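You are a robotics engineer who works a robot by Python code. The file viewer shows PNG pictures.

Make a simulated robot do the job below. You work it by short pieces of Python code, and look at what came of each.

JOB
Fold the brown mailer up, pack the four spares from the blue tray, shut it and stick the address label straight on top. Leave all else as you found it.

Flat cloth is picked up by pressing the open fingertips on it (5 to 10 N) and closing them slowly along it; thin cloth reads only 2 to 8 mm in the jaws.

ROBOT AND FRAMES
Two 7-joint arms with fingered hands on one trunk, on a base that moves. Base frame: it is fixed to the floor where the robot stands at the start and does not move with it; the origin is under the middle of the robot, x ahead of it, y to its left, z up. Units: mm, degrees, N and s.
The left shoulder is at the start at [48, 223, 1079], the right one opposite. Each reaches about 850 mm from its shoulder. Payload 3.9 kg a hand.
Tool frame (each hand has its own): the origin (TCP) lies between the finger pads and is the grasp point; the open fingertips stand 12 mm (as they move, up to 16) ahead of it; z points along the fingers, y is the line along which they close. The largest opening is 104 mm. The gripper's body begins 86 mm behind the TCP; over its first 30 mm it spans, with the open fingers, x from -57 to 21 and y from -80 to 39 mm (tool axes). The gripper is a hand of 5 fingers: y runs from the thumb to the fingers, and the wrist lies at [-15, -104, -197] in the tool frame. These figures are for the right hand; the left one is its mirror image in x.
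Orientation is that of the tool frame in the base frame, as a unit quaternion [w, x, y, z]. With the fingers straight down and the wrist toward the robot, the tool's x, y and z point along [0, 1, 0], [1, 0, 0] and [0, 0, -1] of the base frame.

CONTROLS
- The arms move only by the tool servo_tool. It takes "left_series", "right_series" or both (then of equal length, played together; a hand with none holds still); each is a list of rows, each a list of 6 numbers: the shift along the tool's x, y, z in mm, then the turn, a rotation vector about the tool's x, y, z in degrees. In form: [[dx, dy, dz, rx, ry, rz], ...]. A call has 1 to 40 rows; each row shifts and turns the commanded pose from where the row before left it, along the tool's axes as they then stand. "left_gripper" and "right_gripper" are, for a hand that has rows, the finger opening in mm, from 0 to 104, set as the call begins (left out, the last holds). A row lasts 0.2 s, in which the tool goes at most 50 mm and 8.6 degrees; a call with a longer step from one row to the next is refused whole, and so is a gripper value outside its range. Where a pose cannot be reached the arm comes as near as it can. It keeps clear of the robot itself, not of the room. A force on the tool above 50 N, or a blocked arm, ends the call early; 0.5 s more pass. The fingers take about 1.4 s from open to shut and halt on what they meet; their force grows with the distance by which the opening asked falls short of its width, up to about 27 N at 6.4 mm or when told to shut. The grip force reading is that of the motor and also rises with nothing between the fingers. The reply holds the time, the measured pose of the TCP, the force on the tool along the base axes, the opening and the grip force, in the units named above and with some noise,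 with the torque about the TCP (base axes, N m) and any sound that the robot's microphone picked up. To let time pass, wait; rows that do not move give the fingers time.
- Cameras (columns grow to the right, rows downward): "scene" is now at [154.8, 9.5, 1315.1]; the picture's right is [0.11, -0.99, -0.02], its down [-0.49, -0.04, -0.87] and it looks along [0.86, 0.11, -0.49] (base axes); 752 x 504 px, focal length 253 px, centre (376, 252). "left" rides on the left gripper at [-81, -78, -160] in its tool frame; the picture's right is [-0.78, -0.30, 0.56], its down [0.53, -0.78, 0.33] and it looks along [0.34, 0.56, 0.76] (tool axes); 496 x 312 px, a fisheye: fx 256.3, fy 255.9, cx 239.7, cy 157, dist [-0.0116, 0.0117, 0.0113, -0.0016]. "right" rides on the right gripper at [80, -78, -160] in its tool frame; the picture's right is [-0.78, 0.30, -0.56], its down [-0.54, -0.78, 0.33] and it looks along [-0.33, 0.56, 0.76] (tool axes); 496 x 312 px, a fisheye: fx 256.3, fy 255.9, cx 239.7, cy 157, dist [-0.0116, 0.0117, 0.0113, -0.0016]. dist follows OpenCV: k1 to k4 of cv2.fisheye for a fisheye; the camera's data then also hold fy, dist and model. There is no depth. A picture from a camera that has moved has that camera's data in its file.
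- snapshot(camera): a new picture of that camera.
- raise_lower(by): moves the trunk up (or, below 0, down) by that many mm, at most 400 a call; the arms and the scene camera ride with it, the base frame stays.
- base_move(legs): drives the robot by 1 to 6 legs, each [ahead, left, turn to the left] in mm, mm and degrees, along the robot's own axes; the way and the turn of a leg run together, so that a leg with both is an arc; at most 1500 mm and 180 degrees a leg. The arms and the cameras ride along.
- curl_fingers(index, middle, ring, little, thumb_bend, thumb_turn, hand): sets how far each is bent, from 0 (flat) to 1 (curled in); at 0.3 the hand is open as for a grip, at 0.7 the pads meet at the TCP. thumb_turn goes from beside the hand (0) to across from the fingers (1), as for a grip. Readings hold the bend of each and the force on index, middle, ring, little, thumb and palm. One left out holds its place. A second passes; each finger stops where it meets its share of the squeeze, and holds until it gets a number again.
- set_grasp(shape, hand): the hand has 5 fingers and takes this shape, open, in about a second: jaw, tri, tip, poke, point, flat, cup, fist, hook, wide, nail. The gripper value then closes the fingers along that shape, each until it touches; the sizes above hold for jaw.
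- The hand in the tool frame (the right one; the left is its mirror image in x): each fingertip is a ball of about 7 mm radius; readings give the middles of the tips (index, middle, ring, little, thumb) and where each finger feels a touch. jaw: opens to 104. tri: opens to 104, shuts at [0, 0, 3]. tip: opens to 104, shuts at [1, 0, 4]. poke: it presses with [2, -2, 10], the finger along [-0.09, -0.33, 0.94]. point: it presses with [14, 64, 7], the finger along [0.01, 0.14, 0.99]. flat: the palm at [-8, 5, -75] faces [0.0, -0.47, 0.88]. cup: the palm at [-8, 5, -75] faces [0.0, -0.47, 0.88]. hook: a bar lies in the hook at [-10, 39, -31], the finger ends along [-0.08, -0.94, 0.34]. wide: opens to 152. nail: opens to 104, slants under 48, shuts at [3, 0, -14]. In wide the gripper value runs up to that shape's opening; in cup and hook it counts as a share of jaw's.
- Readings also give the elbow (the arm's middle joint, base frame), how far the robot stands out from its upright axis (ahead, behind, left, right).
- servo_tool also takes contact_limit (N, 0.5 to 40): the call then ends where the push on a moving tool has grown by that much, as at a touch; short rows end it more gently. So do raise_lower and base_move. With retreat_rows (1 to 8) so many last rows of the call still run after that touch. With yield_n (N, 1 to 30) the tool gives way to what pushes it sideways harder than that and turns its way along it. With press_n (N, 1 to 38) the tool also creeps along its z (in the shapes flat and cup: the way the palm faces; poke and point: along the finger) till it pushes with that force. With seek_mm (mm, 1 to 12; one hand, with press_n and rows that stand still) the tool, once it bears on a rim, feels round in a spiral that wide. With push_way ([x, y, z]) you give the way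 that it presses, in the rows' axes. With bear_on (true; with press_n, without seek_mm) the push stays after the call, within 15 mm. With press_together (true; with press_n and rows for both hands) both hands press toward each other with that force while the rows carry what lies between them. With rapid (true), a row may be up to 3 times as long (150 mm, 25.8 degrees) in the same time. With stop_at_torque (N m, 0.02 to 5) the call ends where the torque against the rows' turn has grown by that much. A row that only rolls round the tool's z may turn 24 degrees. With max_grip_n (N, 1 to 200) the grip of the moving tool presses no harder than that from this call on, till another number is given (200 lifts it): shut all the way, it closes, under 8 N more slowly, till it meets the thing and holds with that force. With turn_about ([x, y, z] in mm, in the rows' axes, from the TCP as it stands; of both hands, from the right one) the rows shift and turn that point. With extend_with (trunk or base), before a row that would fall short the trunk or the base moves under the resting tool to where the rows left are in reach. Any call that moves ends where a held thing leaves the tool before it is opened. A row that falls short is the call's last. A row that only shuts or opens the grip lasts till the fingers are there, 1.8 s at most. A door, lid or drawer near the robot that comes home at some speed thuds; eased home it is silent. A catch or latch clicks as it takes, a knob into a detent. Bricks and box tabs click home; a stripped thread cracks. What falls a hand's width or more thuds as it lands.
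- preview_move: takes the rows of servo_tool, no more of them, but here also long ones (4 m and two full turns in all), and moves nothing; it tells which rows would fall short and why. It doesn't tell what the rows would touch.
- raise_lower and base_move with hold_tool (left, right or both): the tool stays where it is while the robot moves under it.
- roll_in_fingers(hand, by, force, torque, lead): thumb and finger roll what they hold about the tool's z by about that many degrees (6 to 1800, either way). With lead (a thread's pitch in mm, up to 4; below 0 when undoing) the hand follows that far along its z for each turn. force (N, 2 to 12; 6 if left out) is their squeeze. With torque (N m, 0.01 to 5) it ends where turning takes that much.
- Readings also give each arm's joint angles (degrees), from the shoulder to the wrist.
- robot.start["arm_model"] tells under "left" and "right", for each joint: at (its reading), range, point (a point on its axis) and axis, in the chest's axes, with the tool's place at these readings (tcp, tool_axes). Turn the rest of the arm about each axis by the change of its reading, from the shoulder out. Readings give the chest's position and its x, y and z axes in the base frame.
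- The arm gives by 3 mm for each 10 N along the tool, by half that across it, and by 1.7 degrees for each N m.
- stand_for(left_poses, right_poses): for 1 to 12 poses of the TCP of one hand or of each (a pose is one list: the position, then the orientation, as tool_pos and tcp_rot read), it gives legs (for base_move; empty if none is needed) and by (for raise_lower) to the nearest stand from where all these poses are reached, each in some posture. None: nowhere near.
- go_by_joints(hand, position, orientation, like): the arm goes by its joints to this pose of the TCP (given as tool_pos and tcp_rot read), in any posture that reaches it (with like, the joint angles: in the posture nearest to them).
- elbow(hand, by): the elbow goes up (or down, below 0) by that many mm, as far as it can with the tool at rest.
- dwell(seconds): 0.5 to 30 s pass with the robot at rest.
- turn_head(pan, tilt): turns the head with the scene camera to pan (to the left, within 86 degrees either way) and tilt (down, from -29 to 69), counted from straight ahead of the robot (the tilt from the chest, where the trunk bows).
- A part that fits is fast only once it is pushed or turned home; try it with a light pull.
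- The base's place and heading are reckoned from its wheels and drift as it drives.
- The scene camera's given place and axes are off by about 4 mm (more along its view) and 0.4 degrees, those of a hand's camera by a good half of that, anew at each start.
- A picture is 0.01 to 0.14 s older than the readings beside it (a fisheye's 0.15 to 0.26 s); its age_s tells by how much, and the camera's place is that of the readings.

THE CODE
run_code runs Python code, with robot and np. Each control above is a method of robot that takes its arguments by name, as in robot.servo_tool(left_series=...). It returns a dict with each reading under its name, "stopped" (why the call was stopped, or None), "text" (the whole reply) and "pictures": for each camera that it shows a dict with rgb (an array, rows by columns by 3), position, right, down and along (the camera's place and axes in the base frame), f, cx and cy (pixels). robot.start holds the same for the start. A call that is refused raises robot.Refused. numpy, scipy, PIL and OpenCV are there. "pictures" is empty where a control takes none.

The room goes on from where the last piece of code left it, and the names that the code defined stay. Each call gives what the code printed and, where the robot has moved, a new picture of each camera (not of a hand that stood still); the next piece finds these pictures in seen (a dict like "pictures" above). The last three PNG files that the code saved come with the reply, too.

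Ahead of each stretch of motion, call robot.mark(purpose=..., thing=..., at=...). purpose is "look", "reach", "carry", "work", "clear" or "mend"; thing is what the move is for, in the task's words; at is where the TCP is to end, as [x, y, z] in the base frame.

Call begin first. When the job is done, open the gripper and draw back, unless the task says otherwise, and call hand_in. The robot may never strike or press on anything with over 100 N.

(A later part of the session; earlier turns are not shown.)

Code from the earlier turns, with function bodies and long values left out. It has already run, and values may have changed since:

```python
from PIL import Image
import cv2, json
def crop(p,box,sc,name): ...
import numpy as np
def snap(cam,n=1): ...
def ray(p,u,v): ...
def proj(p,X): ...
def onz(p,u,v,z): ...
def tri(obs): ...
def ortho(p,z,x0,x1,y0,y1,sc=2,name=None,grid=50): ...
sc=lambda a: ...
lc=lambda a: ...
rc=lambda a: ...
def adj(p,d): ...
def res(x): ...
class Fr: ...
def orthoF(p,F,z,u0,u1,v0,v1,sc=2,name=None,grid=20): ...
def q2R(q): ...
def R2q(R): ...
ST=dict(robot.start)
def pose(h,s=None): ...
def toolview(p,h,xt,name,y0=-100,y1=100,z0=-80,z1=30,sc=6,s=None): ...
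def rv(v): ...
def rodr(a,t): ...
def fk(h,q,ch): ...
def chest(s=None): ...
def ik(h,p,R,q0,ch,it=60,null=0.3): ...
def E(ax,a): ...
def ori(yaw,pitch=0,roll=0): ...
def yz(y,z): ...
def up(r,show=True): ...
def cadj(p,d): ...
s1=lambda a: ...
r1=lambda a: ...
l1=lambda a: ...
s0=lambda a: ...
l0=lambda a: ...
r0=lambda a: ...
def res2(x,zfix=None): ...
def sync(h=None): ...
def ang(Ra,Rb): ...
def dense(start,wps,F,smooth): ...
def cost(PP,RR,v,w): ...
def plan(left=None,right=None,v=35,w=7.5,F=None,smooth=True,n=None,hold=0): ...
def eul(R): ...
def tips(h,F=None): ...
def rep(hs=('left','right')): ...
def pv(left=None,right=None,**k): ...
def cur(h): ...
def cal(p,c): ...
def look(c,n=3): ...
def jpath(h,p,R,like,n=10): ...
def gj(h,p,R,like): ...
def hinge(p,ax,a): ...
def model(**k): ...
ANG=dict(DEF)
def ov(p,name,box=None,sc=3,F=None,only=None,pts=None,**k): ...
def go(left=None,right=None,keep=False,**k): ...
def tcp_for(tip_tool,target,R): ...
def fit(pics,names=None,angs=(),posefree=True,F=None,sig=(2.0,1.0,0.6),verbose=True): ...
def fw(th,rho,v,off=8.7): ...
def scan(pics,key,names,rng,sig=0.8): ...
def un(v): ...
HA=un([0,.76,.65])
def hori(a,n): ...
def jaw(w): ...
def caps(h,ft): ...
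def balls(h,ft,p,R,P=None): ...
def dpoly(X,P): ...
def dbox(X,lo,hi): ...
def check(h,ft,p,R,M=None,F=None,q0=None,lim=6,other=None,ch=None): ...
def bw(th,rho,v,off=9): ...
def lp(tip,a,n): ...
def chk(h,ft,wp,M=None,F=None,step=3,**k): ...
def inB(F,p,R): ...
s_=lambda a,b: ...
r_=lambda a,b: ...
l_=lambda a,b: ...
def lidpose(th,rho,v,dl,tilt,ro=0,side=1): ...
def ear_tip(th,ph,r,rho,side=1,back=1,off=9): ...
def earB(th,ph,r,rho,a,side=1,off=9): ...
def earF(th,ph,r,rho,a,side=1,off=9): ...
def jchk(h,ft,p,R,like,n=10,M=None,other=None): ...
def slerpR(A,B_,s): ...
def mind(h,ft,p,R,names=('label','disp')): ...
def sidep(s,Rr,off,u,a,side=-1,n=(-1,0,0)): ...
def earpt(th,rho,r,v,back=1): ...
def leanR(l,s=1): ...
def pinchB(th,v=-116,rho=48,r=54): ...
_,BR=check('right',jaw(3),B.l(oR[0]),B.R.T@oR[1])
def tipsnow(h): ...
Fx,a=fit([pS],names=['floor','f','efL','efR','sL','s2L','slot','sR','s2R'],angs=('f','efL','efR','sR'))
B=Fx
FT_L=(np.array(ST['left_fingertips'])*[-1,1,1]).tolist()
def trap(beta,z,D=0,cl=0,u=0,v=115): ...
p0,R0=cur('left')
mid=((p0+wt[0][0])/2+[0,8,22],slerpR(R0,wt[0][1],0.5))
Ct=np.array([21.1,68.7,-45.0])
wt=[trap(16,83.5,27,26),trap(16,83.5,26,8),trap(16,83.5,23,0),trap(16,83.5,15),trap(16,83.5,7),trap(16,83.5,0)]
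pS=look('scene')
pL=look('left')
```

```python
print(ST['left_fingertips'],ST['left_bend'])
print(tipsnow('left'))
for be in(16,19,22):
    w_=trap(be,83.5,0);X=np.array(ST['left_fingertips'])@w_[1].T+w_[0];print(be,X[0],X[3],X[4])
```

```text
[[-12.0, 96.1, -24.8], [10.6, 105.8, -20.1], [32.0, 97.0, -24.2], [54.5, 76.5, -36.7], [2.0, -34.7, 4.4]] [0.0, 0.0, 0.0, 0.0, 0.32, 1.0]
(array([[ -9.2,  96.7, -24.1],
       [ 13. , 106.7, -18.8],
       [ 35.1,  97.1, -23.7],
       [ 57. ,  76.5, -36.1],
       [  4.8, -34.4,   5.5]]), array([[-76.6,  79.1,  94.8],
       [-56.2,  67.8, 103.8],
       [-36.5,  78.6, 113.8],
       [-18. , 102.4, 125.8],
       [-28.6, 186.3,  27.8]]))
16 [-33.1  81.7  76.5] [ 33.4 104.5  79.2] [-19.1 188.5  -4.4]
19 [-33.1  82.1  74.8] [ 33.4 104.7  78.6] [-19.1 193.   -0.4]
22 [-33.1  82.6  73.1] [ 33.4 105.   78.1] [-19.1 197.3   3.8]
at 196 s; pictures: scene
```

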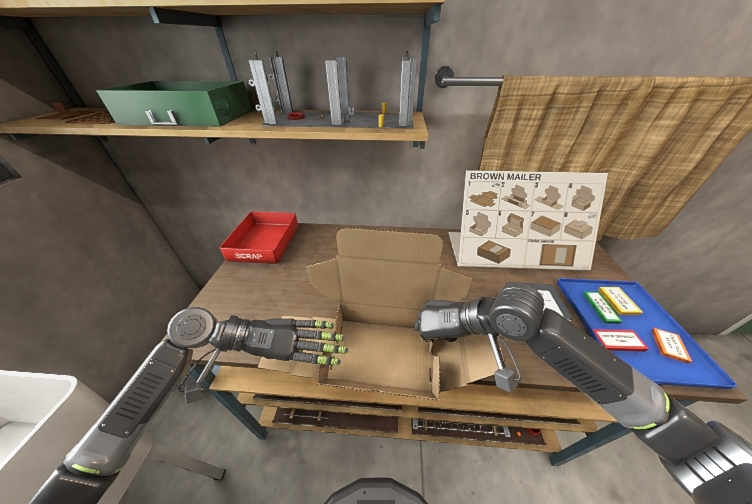

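```python
r=up(robot.curl_fingers(hand='left',thumb_bend=0.685),False);print(ST['left_fingertips'][4],ST['left_bend'])
r=go(left=wt[2:5],v=6,w=3)
print(ST['left_fingertips'][4],ST['left_bend'])
pS=look('scene');pL=look('left');pR=look('right')
ov(pS,'s.png',(240,230,480,430),5,f=80)
ov(pL,'l.png',None,2.5,f=80)
ov(pR,'r.png',None,2.5,f=80)
```

```text
[2.4, -21.1, 5.4] [0.0, 0.0, 0.0, 0.0, 0.32, 1.0]
t 199.5 stopped: None
  ! left_touch: [-, -, -, -, [-1.4, -30.0, 11.5]]
  ! right_touch: [[7.3, -0.7, 5.3], [-9.9, -1.8, 3.4], [-28.0, -1.7, -0.3], [-41.7, -2.5, -8.3], [0.2, -4.1, 2.9]]
left tcp [-20.7 158.2  23.7] ypr [-90.1  24.7   7.3] err [ 2.6 -0.6  3.1] 0.3 F [ 0.1 -0.9  6. ] w 108.0 ff [0.1, 0.1, 0.0, 0.1, 6.0, 0.0]
   idx [-40.7  81.2  84.3] mid [-18.2  70.4  86.9] thumb [-17.2 175.7   9.2] q [ 23  35 -19  95  99 -83 -79]
[1.6, -22.1, 6.2] [0.0, 0.0, 0.0, 0.0, 0.32, 1.0]
at 199 s; pictures: scene, left, s.png, l.png, r.png
```

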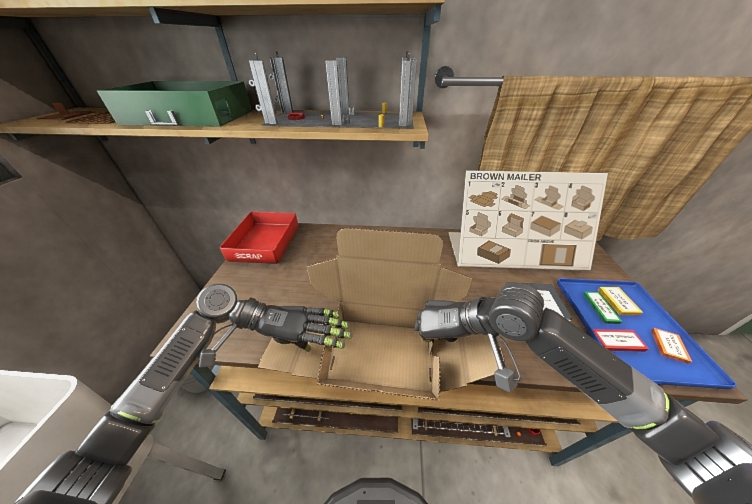

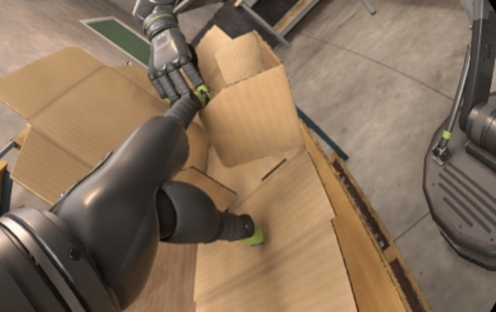

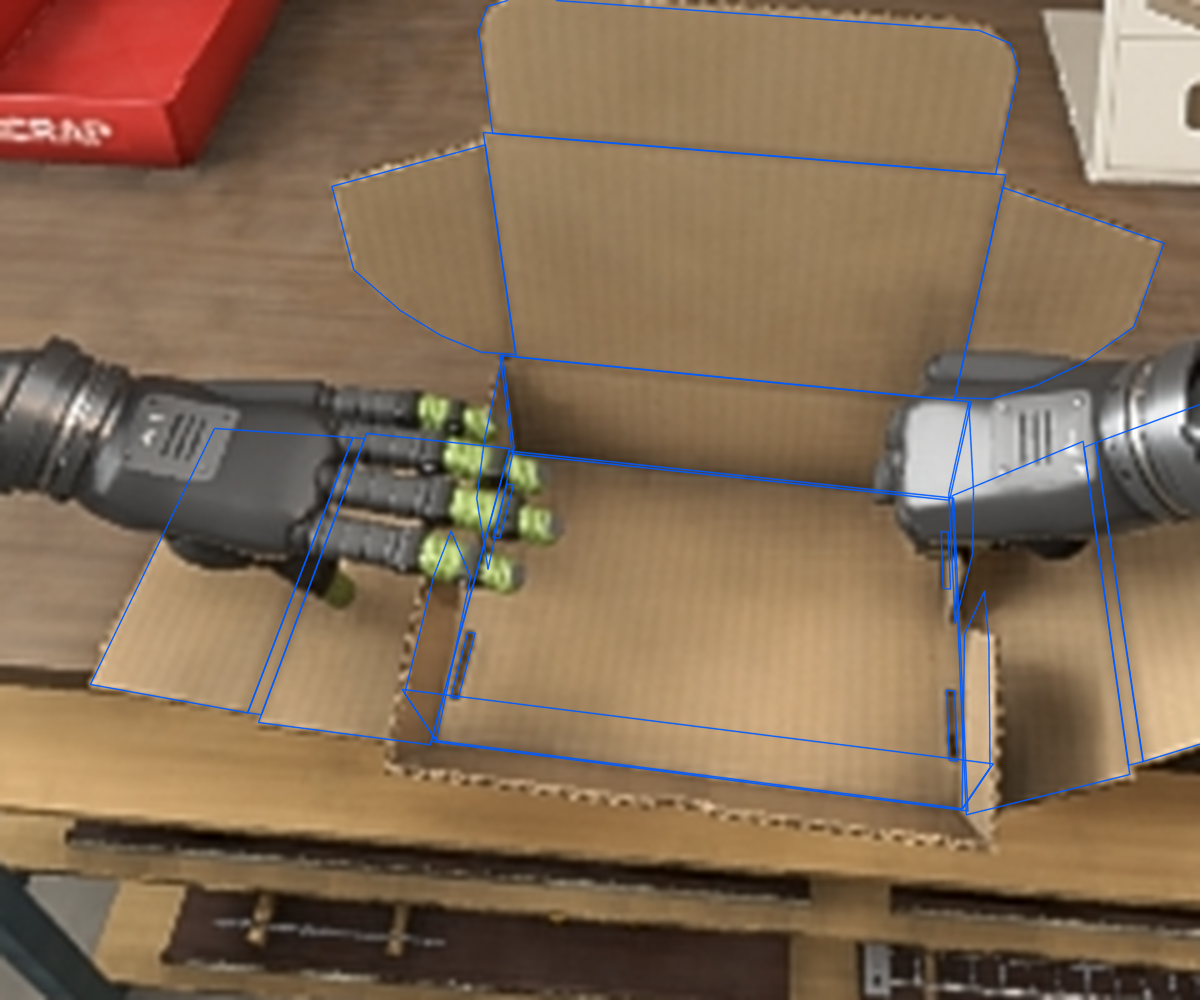

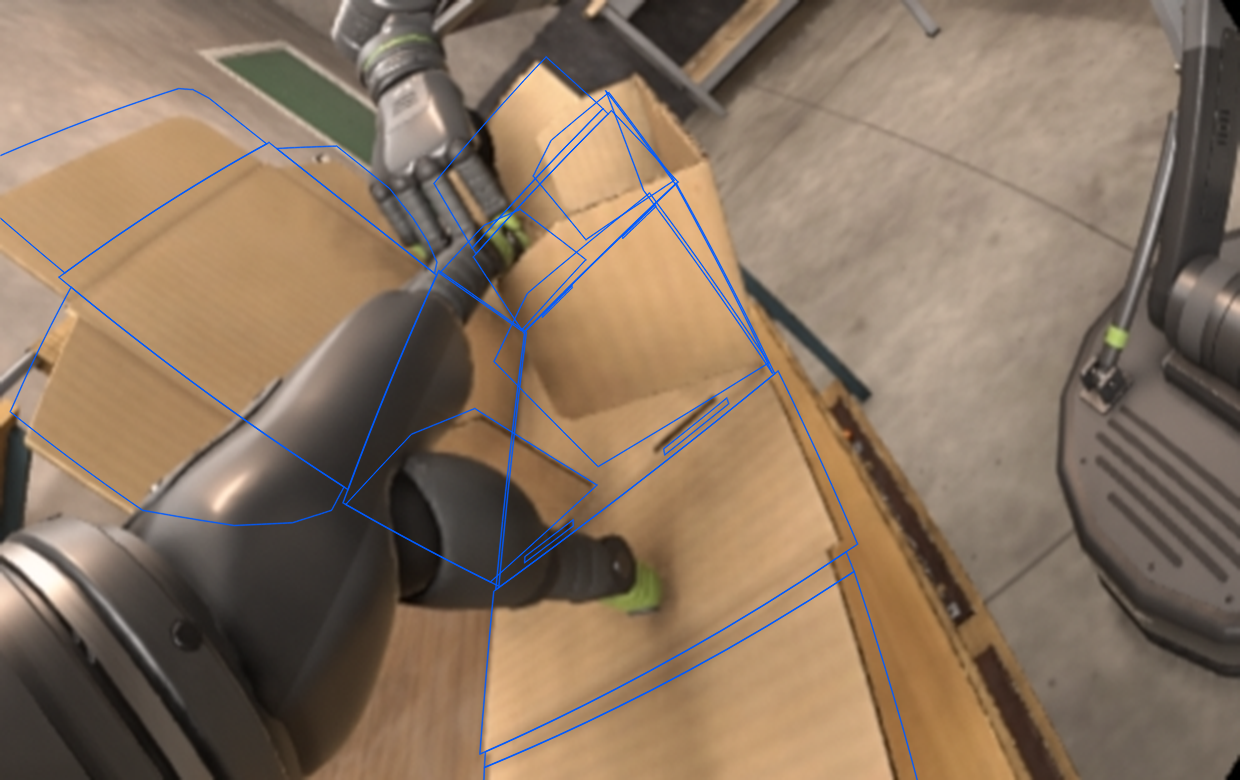

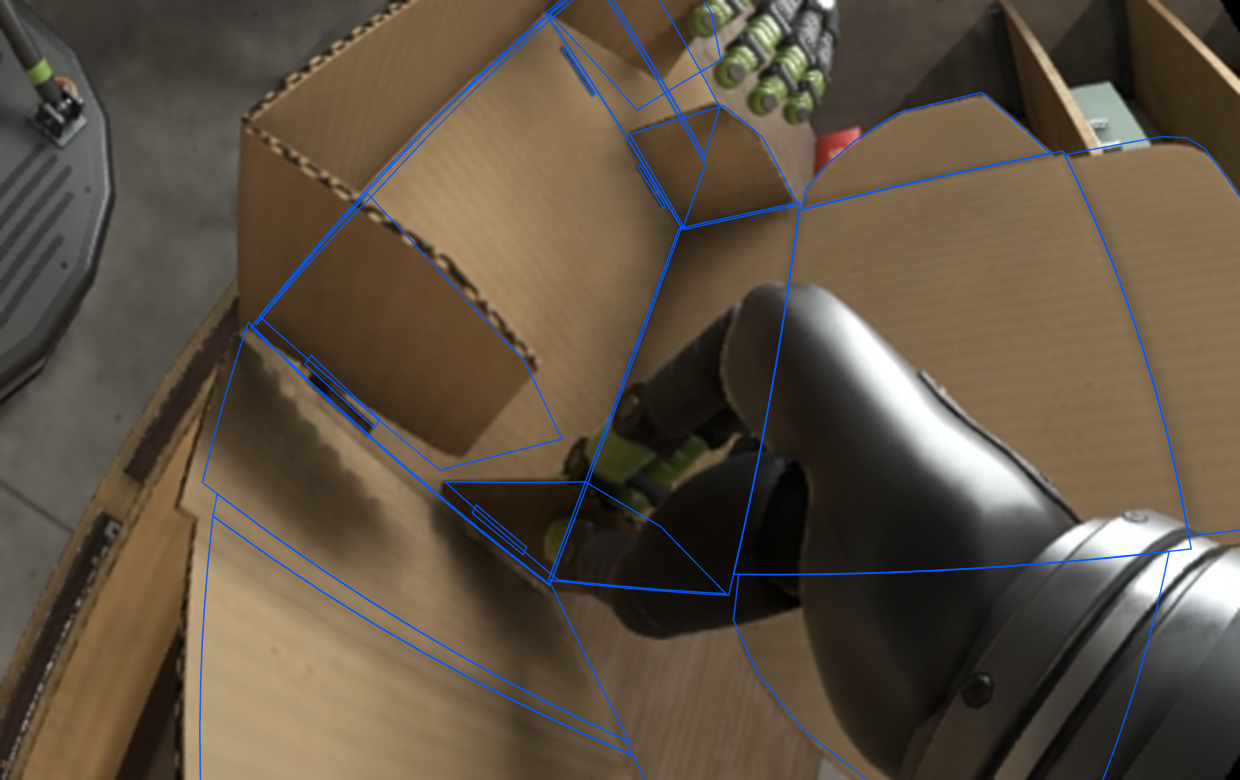

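```python
def sideview(p,v,u0,u1,z0,z1,sc=5,name='o.png',pts=None,**k):
    us=np.arange(u0,u1,1/sc);zs=np.arange(z1,z0,-1/sc);Z,U=np.meshgrid(zs,us,indexing='ij')
    uv=proj(p,B.w(np.stack([U.ravel(),np.full(U.size,v),Z.ravel()],1))).astype(np.float32)-0.5
    im=cv2.remap(p['rgb'],uv[:,0].reshape(U.shape),uv[:,1].reshape(U.shape),cv2.INTER_CUBIC)
    for x in range(int(np.ceil(u0/10)*10),int(u1),10):
        c=int((x-u0)*sc)
        if x%20==0: cv2.putText(im,str(x),(c-12,12),0,0.4,(0,255,255),1)
        for z in range(int(np.ceil(z0/10)*10),int(z1),10):
            cv2.circle(im,(c,int((z1-z)*sc)),1,(0,120,255),-1)
    for z in range(int(np.ceil(z0/20)*20),int(z1),20): cv2.putText(im,str(z),(2,int((z1-z)*sc)+4),0,0.4,(0,255,255),1)
    a=dict(ANG);a.update(k);M=model(**a)
    for n in(['efL','ebL'] if v>0 else ['efR','ebR']):
        cv2.polylines(im,[np.round(np.stack([(M[n][:,0]-u0)*sc,(z1-M[n][:,2])*sc],1)).astype(np.int32)],True,(255,0,0),1,cv2.LINE_AA)
    if pts is not None:
        for P in pts: cv2.circle(im,(int((P[0]-u0)*sc),int((z1-P[1])*sc)),int(8.5*sc),(0,255,0),1)
    Image.fromarray(im).save(name)
pL=look('left',5);pR=look('right',5)
o,R=pose('left');cr=B.l(np.array([[-10.3,68.7,-45],[10.8,68.7,-45],[31.3,68.7,-45],[52.6,68.7,-45]])@R.T+o);print(cr)
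sideview(pL,117,-130,90,-15,125,5,'l.png',pts=cr[:,[0,2]],f=60)
sideview(pR,-117,-130,90,-15,125,5,'r.png',f=60)
crop(pL,(130,20,330,200),6,'s.png')
```

```text
[[-39.8 114.6  91.4]
 [-18.9 114.6  94.1]
 [  1.4 114.5  96.7]
 [ 22.6 114.5  99.4]]
at 199 s; pictures: l.png, r.png, s.png
```

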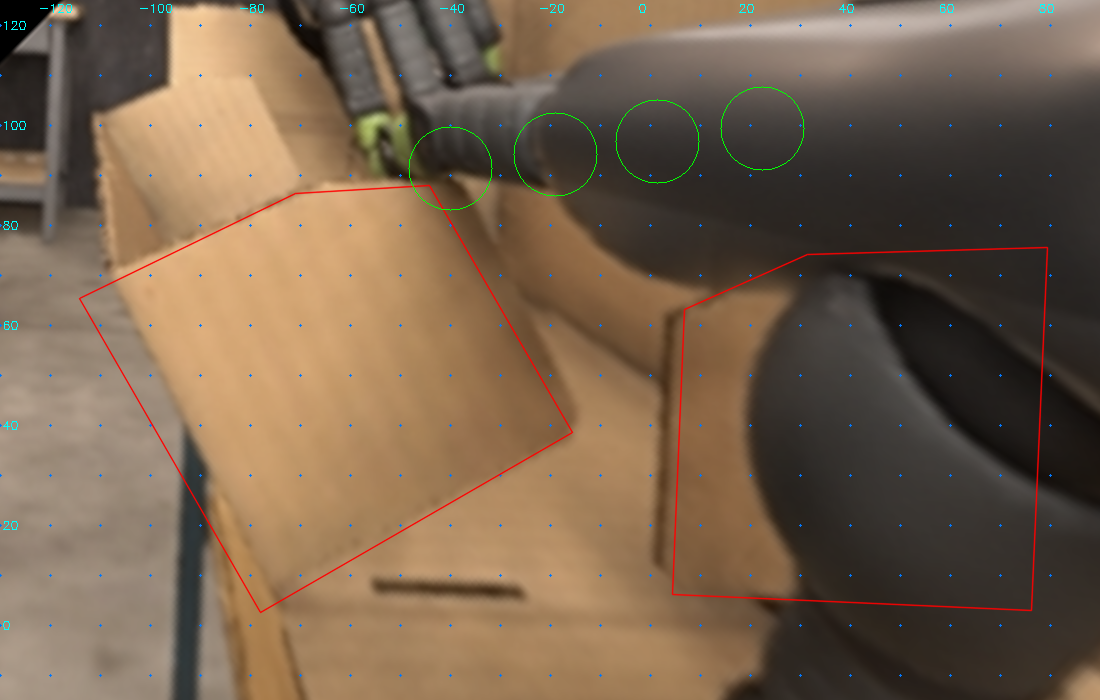

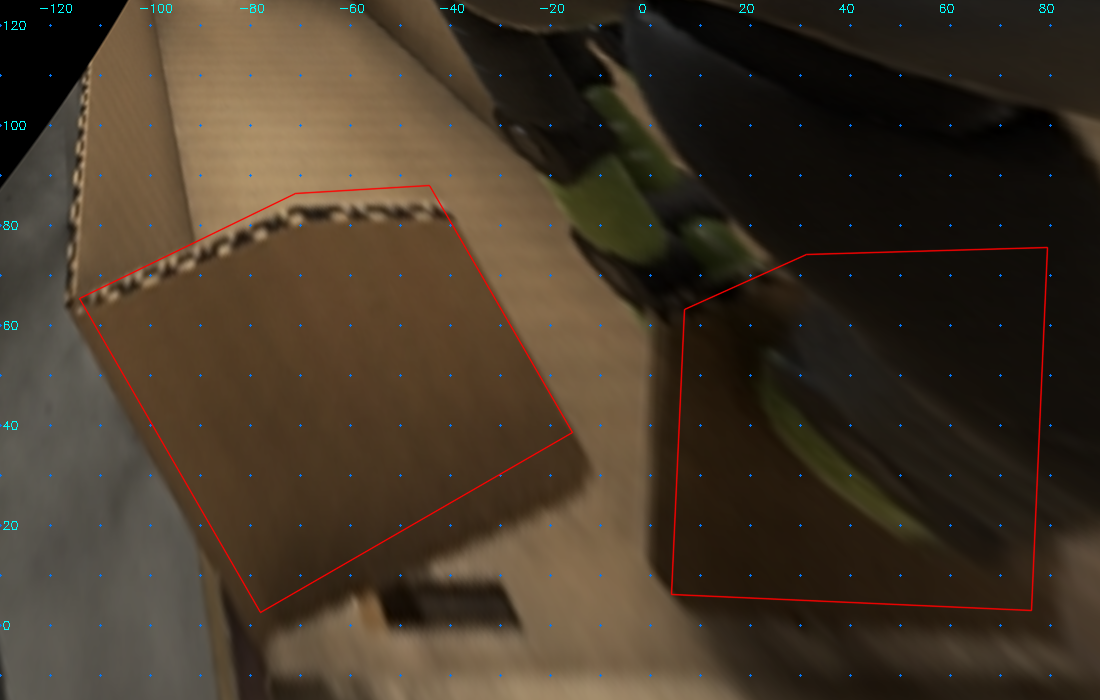

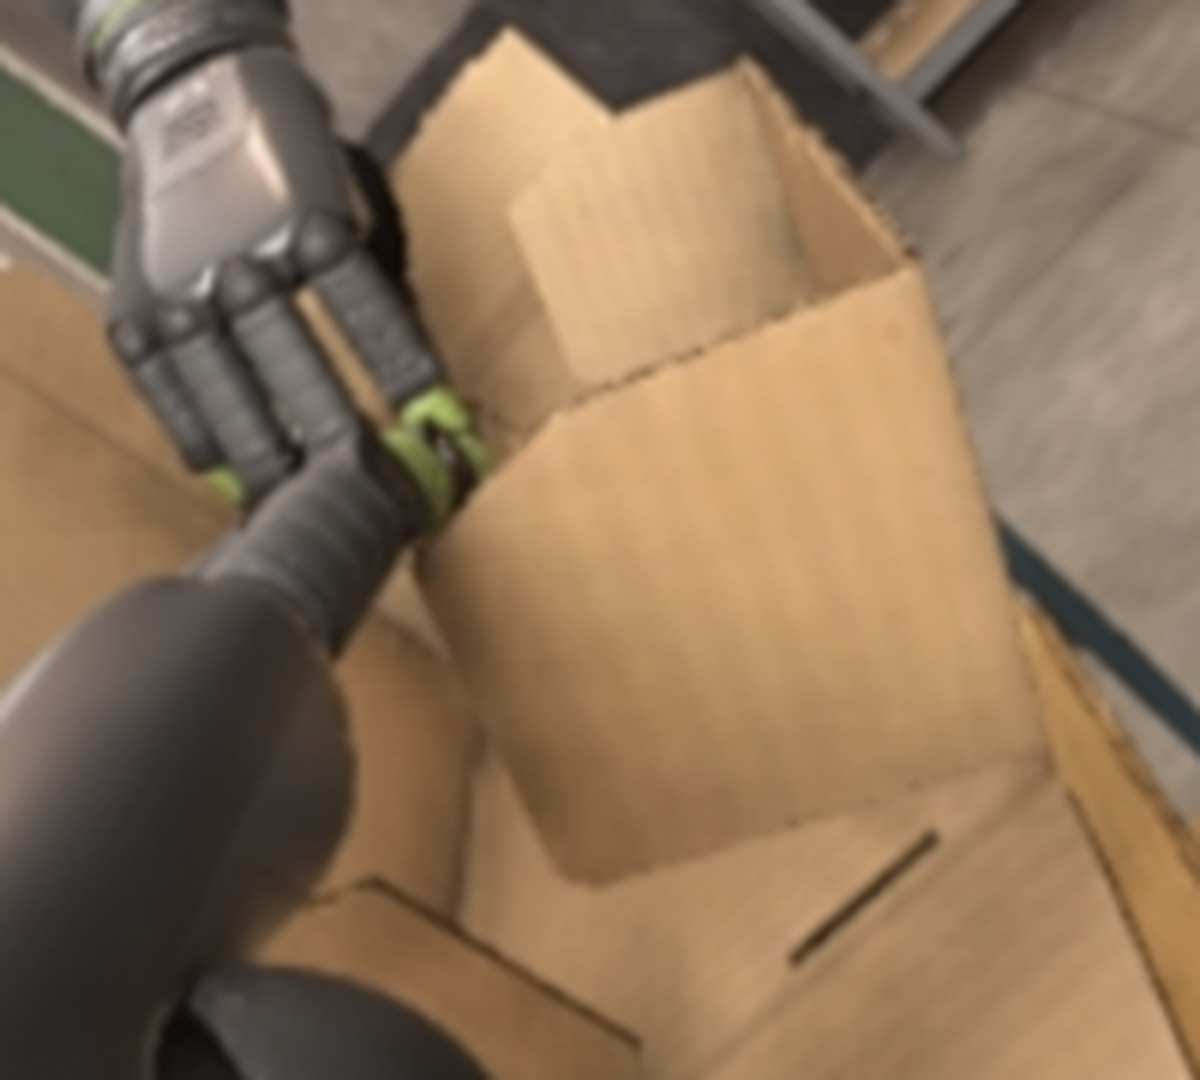

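```python
Ci=np.array([-10.5,69.9,-47.6]);Cl=np.array([52.9,68.6,-44.7])
def trap2(th,rho,r,beta=11,dr=2.6,v=115):
    b=np.radians(beta);R=hori([0,-np.cos(b),-np.sin(b)],[0,np.sin(b),-np.cos(b)])
    R=rodr(np.array([0,-1.,0]),np.radians(87-th+dr))@R
    return earpt(th,rho,r,v,-1)-R@Ci,R
TH=np.array([1.5,1.5,1.0])
wt=[trap2(58,101,38),trap2(58,85,35),trap2(66,82,37),trap2(74,82,41),trap2(81,82,45),trap2(87,82,48)]
for w_ in wt: print(w_[0]+w_[1]@Ci,w_[0]+w_[1]@Cl,w_[0]+w_[1]@TH)
sync('left');p0,R0=cur('left')
robot.mark(purpose="mend",thing="front left ear, hooked again after the finger skimmed over it",at=[float(a) for a in B.w(wt[1][0])])
r=go(left=[(p0+[-4,0,16],R0),trap2(70,106,48),wt[0]],v=16,w=5)
r=up(robot.curl_fingers(hand='left',thumb_bend=0.75),False);print(ST['left_fingertips'][4])
r=go(left=wt[1:3],v=6,w=3);print(ST['left_fingertips'][4])
pS=look('scene');pL=look('left');pR=look('right')
o,R=pose('left');cr=B.l(np.array([Ci,Cl])@R.T+o);print(cr)
sideview(pL,117,-130,90,-15,125,5,'l.png',pts=cr[:,[0,2]],f=66)
ov(pS,'s.png',(240,230,480,430),5,f=66)
```

```text
[-97.3 115.  104.8] [-41.6 114.7 135.3] [-47.2 150.5  46.3]
[-91.4 115.   89.6] [-35.7 114.7 120.2] [-41.3 150.5  31.2]
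[-75.6 115.   89. ] [-16.2 114.7 111.4] [-34.1 150.5  24.1]
[-59.2 115.   89.1] [  2.7 114.7 103.1] [-27.2 150.5  19.1]
[-44.4 115.   87. ] [ 18.8 114.7  93.4] [-21.2 150.5  13.7]
[-32.4 115.   83.4] [ 31.1 114.7  83.1] [-16.9 150.5   8. ]
t 201.5 stopped: None
  ! right_touch: [[7.2, -0.7, 4.5], [-10.4, -2.3, 3.6], [-28.0, -2.2, -0.6], -, [-0.8, -4.2, 2.8]]
left tcp [-49.1 150.7  43.2] ypr [-89.8  29.5  31.6] err [-0.5 -1.6 -2.5] 0.2 F [-0.4  0.  -0.9] w 112.3 ff [0.0, 0.0, 0.0, 0.0, 0.0, 0.0]
   idx [-95.2  79.2  95.6] mid [-76.3  68.5 108.1] thumb [-35.7 170.9  30.6] q [   6   36   -8  110  101  -74 -100]
[-0.9, -10.8, 5.7]
t 204.0 stopped: None
  ! right_touch: [[5.8, -1.8, 4.5], [-9.3, -2.2, 4.1], [-26.7, -2.8, 0.2], -, [0.4, -5.3, 3.3]]
left tcp [-35.2 153.1  23.9] ypr [-90.1  29.6  23.3] err [0.4 0.8 0.3] 0.3 F [0.1 0.1 0. ] w 98.4 ff [0.0, 0.0, 0.0, 0.0, 0.2, 0.0]
   idx [-73.6  81.9  82.6] mid [-53.1  71.1  92.1] thumb [-29.9 161.5  14.7] q [ 12  35 -12 102 101 -77 -96]
[1.2, -12.5, 5.0]
[[-74.9 115.9  89.5]
 [-15.4 115.5 111.6]]
at 204 s; pictures: scene, left, l.png, s.png
```

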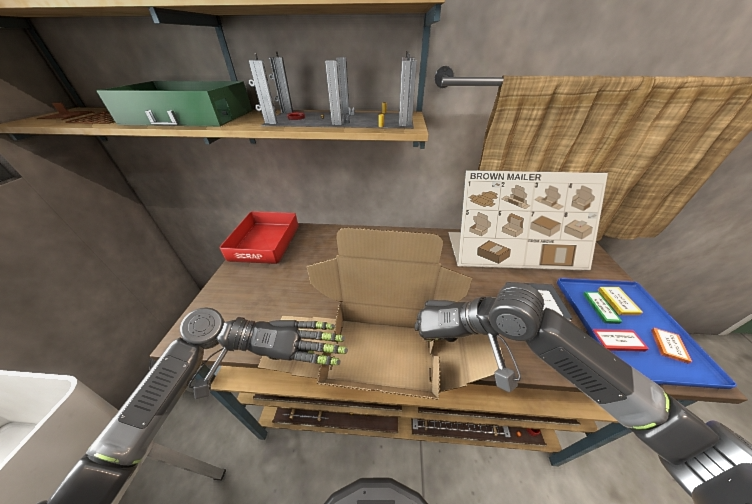

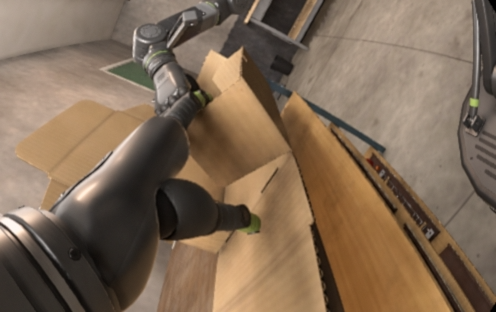

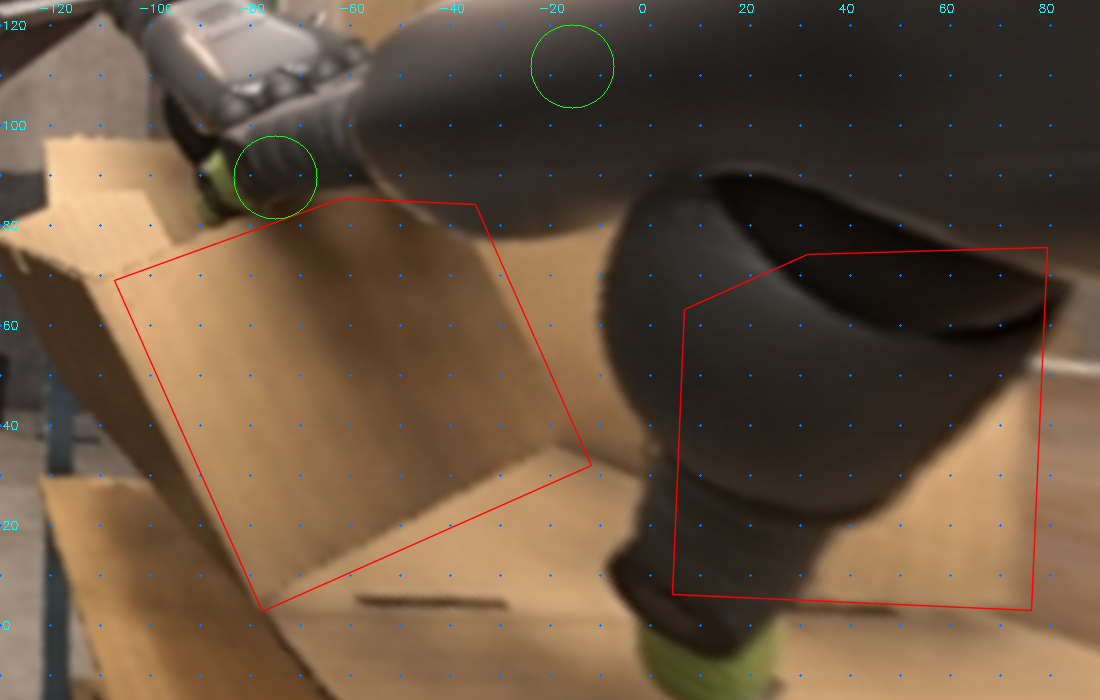

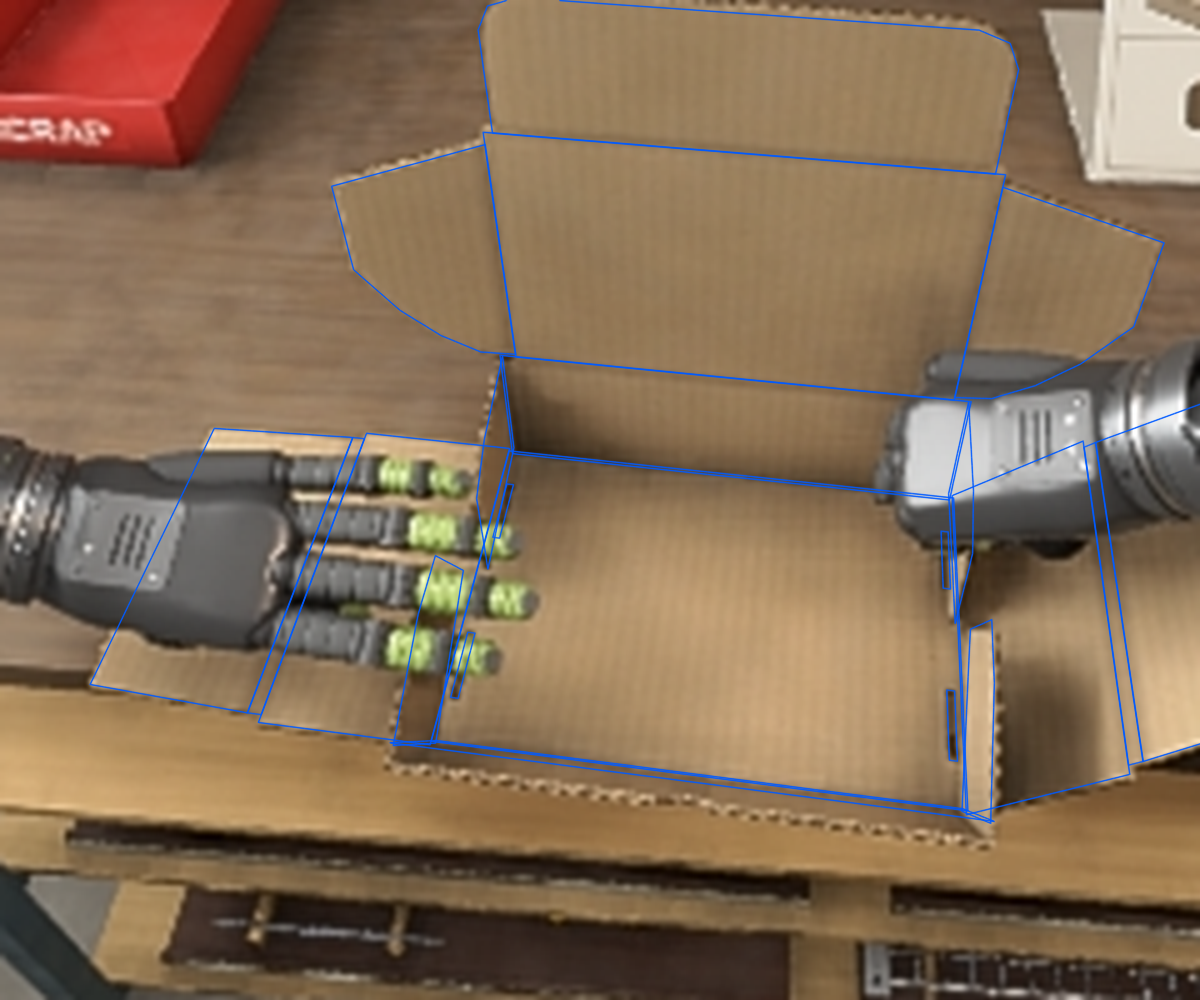

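```python
r=up(robot.curl_fingers(hand='left',thumb_bend=0.84),False);print(ST['left_fingertips'][4])
r=go(left=[trap2(66,77.5,36),trap2(75,77.5,40)],v=5,w=3);print(ST['left_fingertips'][4])
pS=look('scene');pL=look('left');pR=look('right')
o,R=pose('left');cr=B.l(np.array([Ci,Cl])@R.T+o);print(cr)
f_=scan([pS,pR],'f',['f','efR'],np.arange(56,90,1.))
sideview(pL,117,-130,90,-15,125,5,'l.png',pts=cr[:,[0,2]],f=75)
ov(pS,'s.png',(240,230,480,430),5,f=75)
ov(pR,'r.png',None,2.5,f=75)
```

```text
[-2.2, 3.9, -0.2]
t 207.0 stopped: None
  ! left_touch: [[-11.3, 71.4, -42.9], -, -, -, -]
  ! right_touch: [[6.6, -2.0, 3.7], [-9.9, -1.0, 4.1], [-27.0, -2.1, 0.5], -, [0.1, -4.3, 2.2]]
left tcp [-27.4 151.2  12.4] ypr [-89.7  29.7  14.3] err [ 0.8 -1.1 -1. ] 0.4 F [ 0.   0.  -0.4] w 82.5 ff [0.2, 0.1, 0.0, 0.1, 0.0, 0.0]
   idx [-58.5  77.7  87.1] mid [-34.   69.2  82.7] thumb [-40.6 143.9  17.9] q [ 17  34 -16  96 101 -80 -89]
[-11.5, 10.6, -3.9]
[[-56.1 113.9  83.4]
 [  6.1 113.9  96. ]]
f [(67.0, 146), (66.0, 136), (72.0, 135), (68.0, 134)] median 92
at 207 s; pictures: scene, left, l.png, s.png, r.png
```

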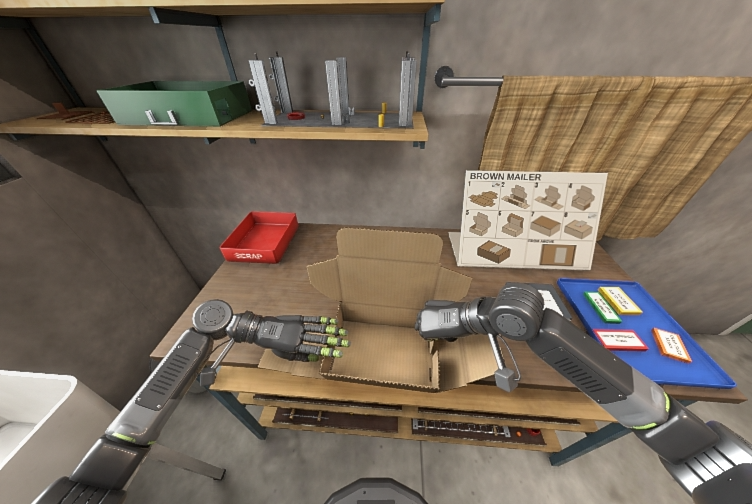

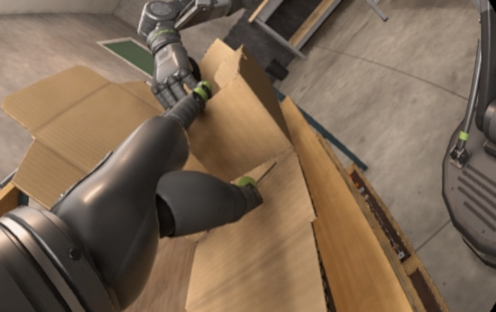

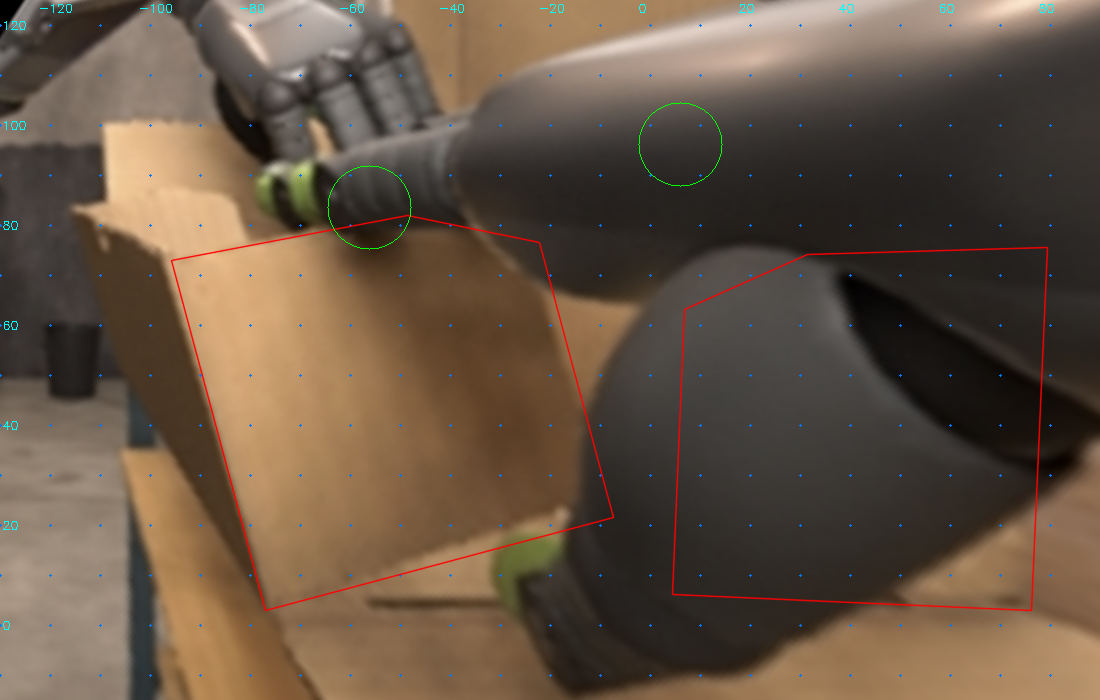

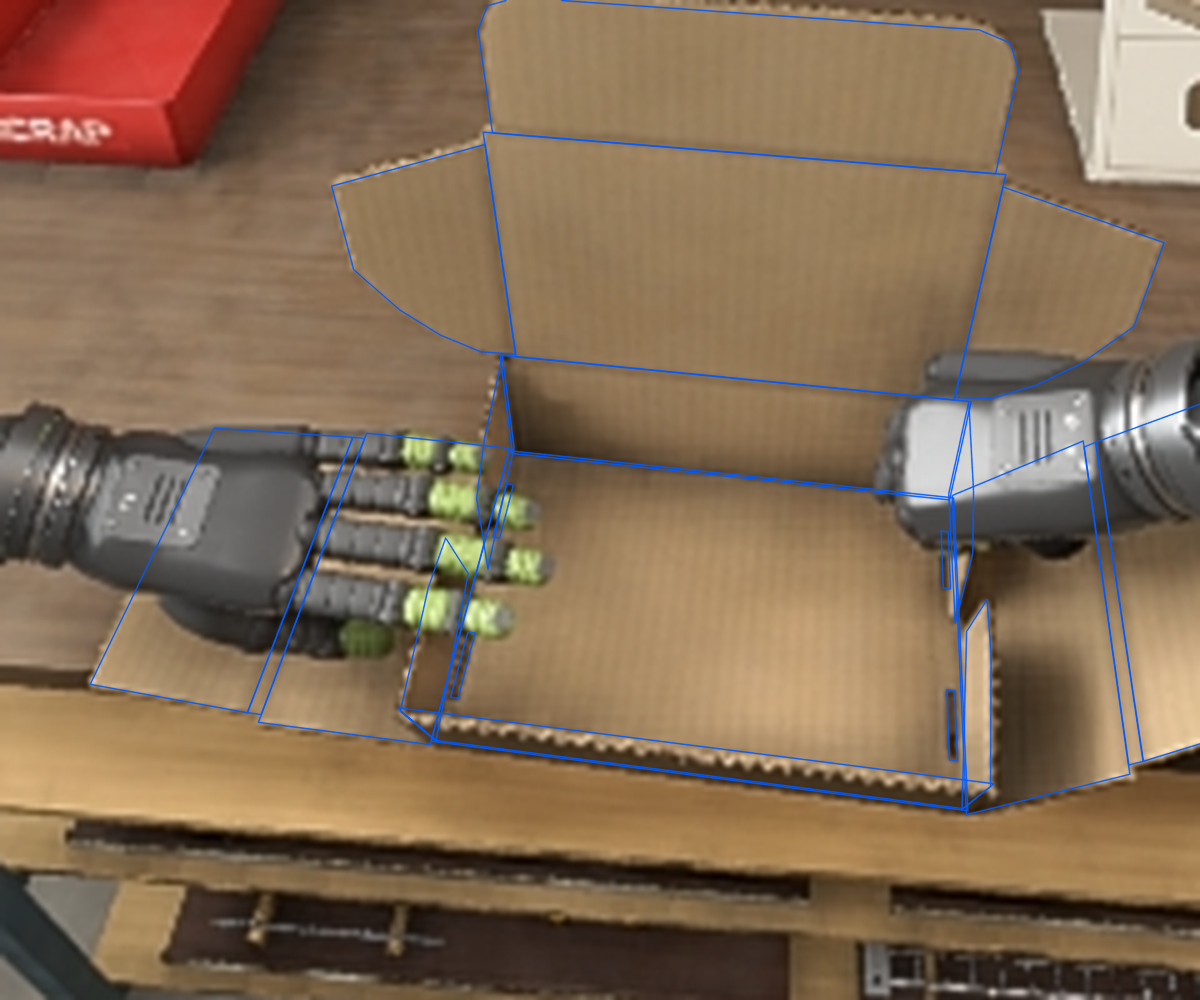

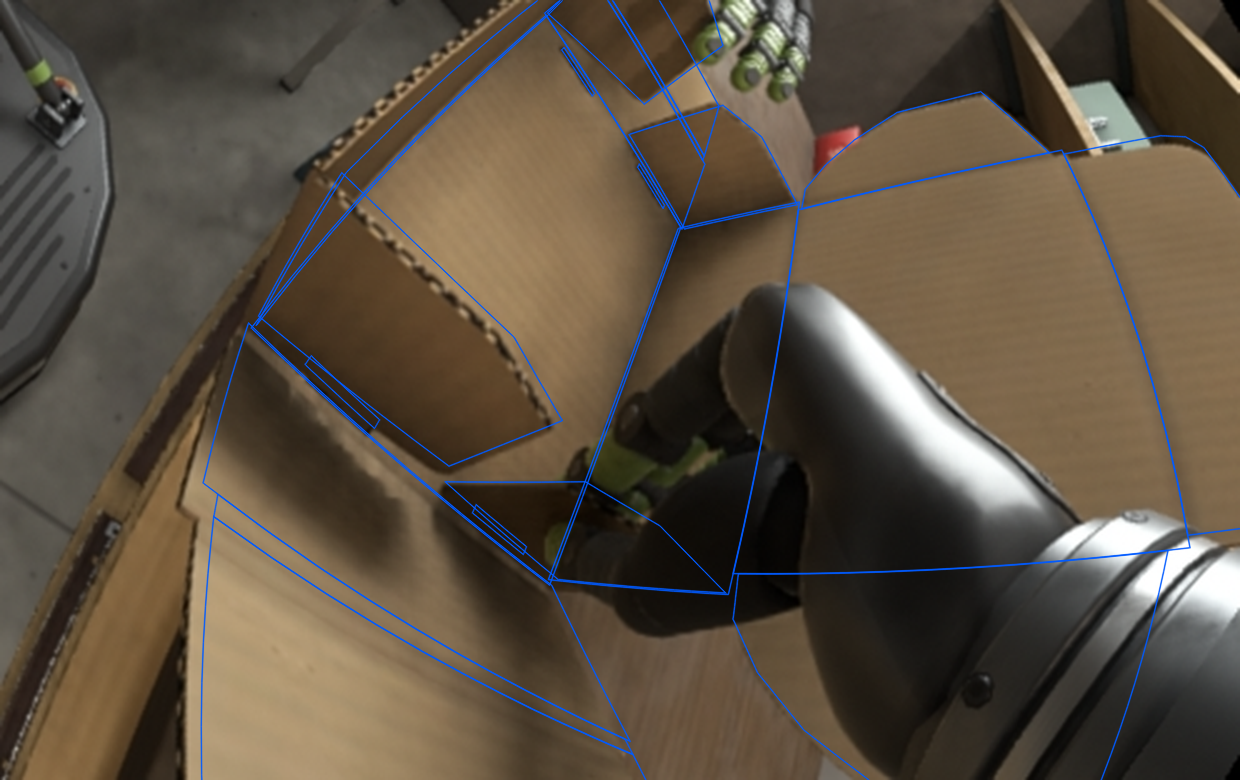

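```python
print(ST['text'])
print(tipsnow('left'))
crop(pS,(260,300,380,380),10,'s.png')
crop(pR,(240,0,350,70),10,'r.png')
```

```text
time_s: 207.0
left_tool_pos: [536.5, 189.1, 834.6]
left_tcp_rot: [0.25, 0.96, 0.001, 0.129]
left_wrist_force: [0.0, 0.0, -0.4]
left_torque: [0.01, -0.01, 0.0]
left_gripper_width: 82.5
left_finger_force: 0.3
left_shape: fingers
left_bend: [0.0, 0.0, 0.0, 0.0, 0.94, 0.76]
left_finger forces: [0.2, 0.1, 0.0, 0.1, 0.0, 0.0]
left_fingertips: [[-12.1, 103.4, -33.3], [10.6, 105.8, -20.1], [32.0, 97.0, -24.2], [54.5, 76.5, -36.7], [-11.5, 10.6, -3.9]]
left_touch: [[-11.3, 71.4, -42.9], -, -, -, -]
left_joint angles: [16.8, 33.9, -15.5, 96.2, 101.3, -80.0, -89.4]
left_elbow: [210.8, 394.7, 915.2]
right_tool_pos: [608.3, -70.9, 873.6]
right_tcp_rot: [0.189, -0.037, 0.981, 0.009]
right_wrist_force: [-1.9, -1.1, 3.0]
right_torque: [-0.02, -0.02, -0.06]
right_gripper_width: 0.1
right_finger_force: 9.8
right_shape: jaw
right_bend: [0.69, 0.71, 0.71, 0.72, 0.69, 1.0]
right_finger forces: [8.1, 1.5, 0.3, 0.2, 10.6, 0.0]
right_fingertips: [[5.9, 2.0, 4.4], [-10.7, 3.5, 4.6], [-26.9, 4.6, -0.1], [-42.0, 2.3, -12.3], [0.2, -9.5, 2.8]]
right_touch: [[6.6, -2.0, 3.7], [-9.9, -1.0, 4.1], [-27.0, -2.1, 0.5], -, [0.1, -4.3, 2.2]]
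right_joint angles: [31.5, 45.4, -38.5, 122.1, 60.3, -66.7, -38.6]
right_elbow: [409.1, -428.9, 974.6]
left joints allow a turn about the tool's z of: [120.0, -150.0]
trunk travel left (down, up): [-291.0, 100.0]
robot x, y, heading: [177.6, -21.9, 11.0]
stands out: [458.0, 373.0, 476.0, 525.0]
chest position: [158.5, -23.2, 1175.9]
chest axes: [[0.9814, 0.1884, -0.0374], [-0.1886, 0.9821, -0.0001], [0.0368, 0.0072, 0.9993]]
head pan, tilt: [0.1, 38.0]
(array([[-12.2, 102.2, -33.7],
       [  9.3, 105.3, -19.7],
       [ 31.9,  96.4, -25.3],
       [ 53.4,  75.3, -38.1],
       [-12.1,   8.8,  -5. ]]), array([[-58.5,  79. ,  86.8],
       [-35.1,  69.5,  81.8],
       [-13.4,  80.1,  87.8],
       [  7.3, 104.8,  93.8],
       [-41.2, 146. ,  17.8]]))
at 207 s; pictures: scene, s.png, r.png
```

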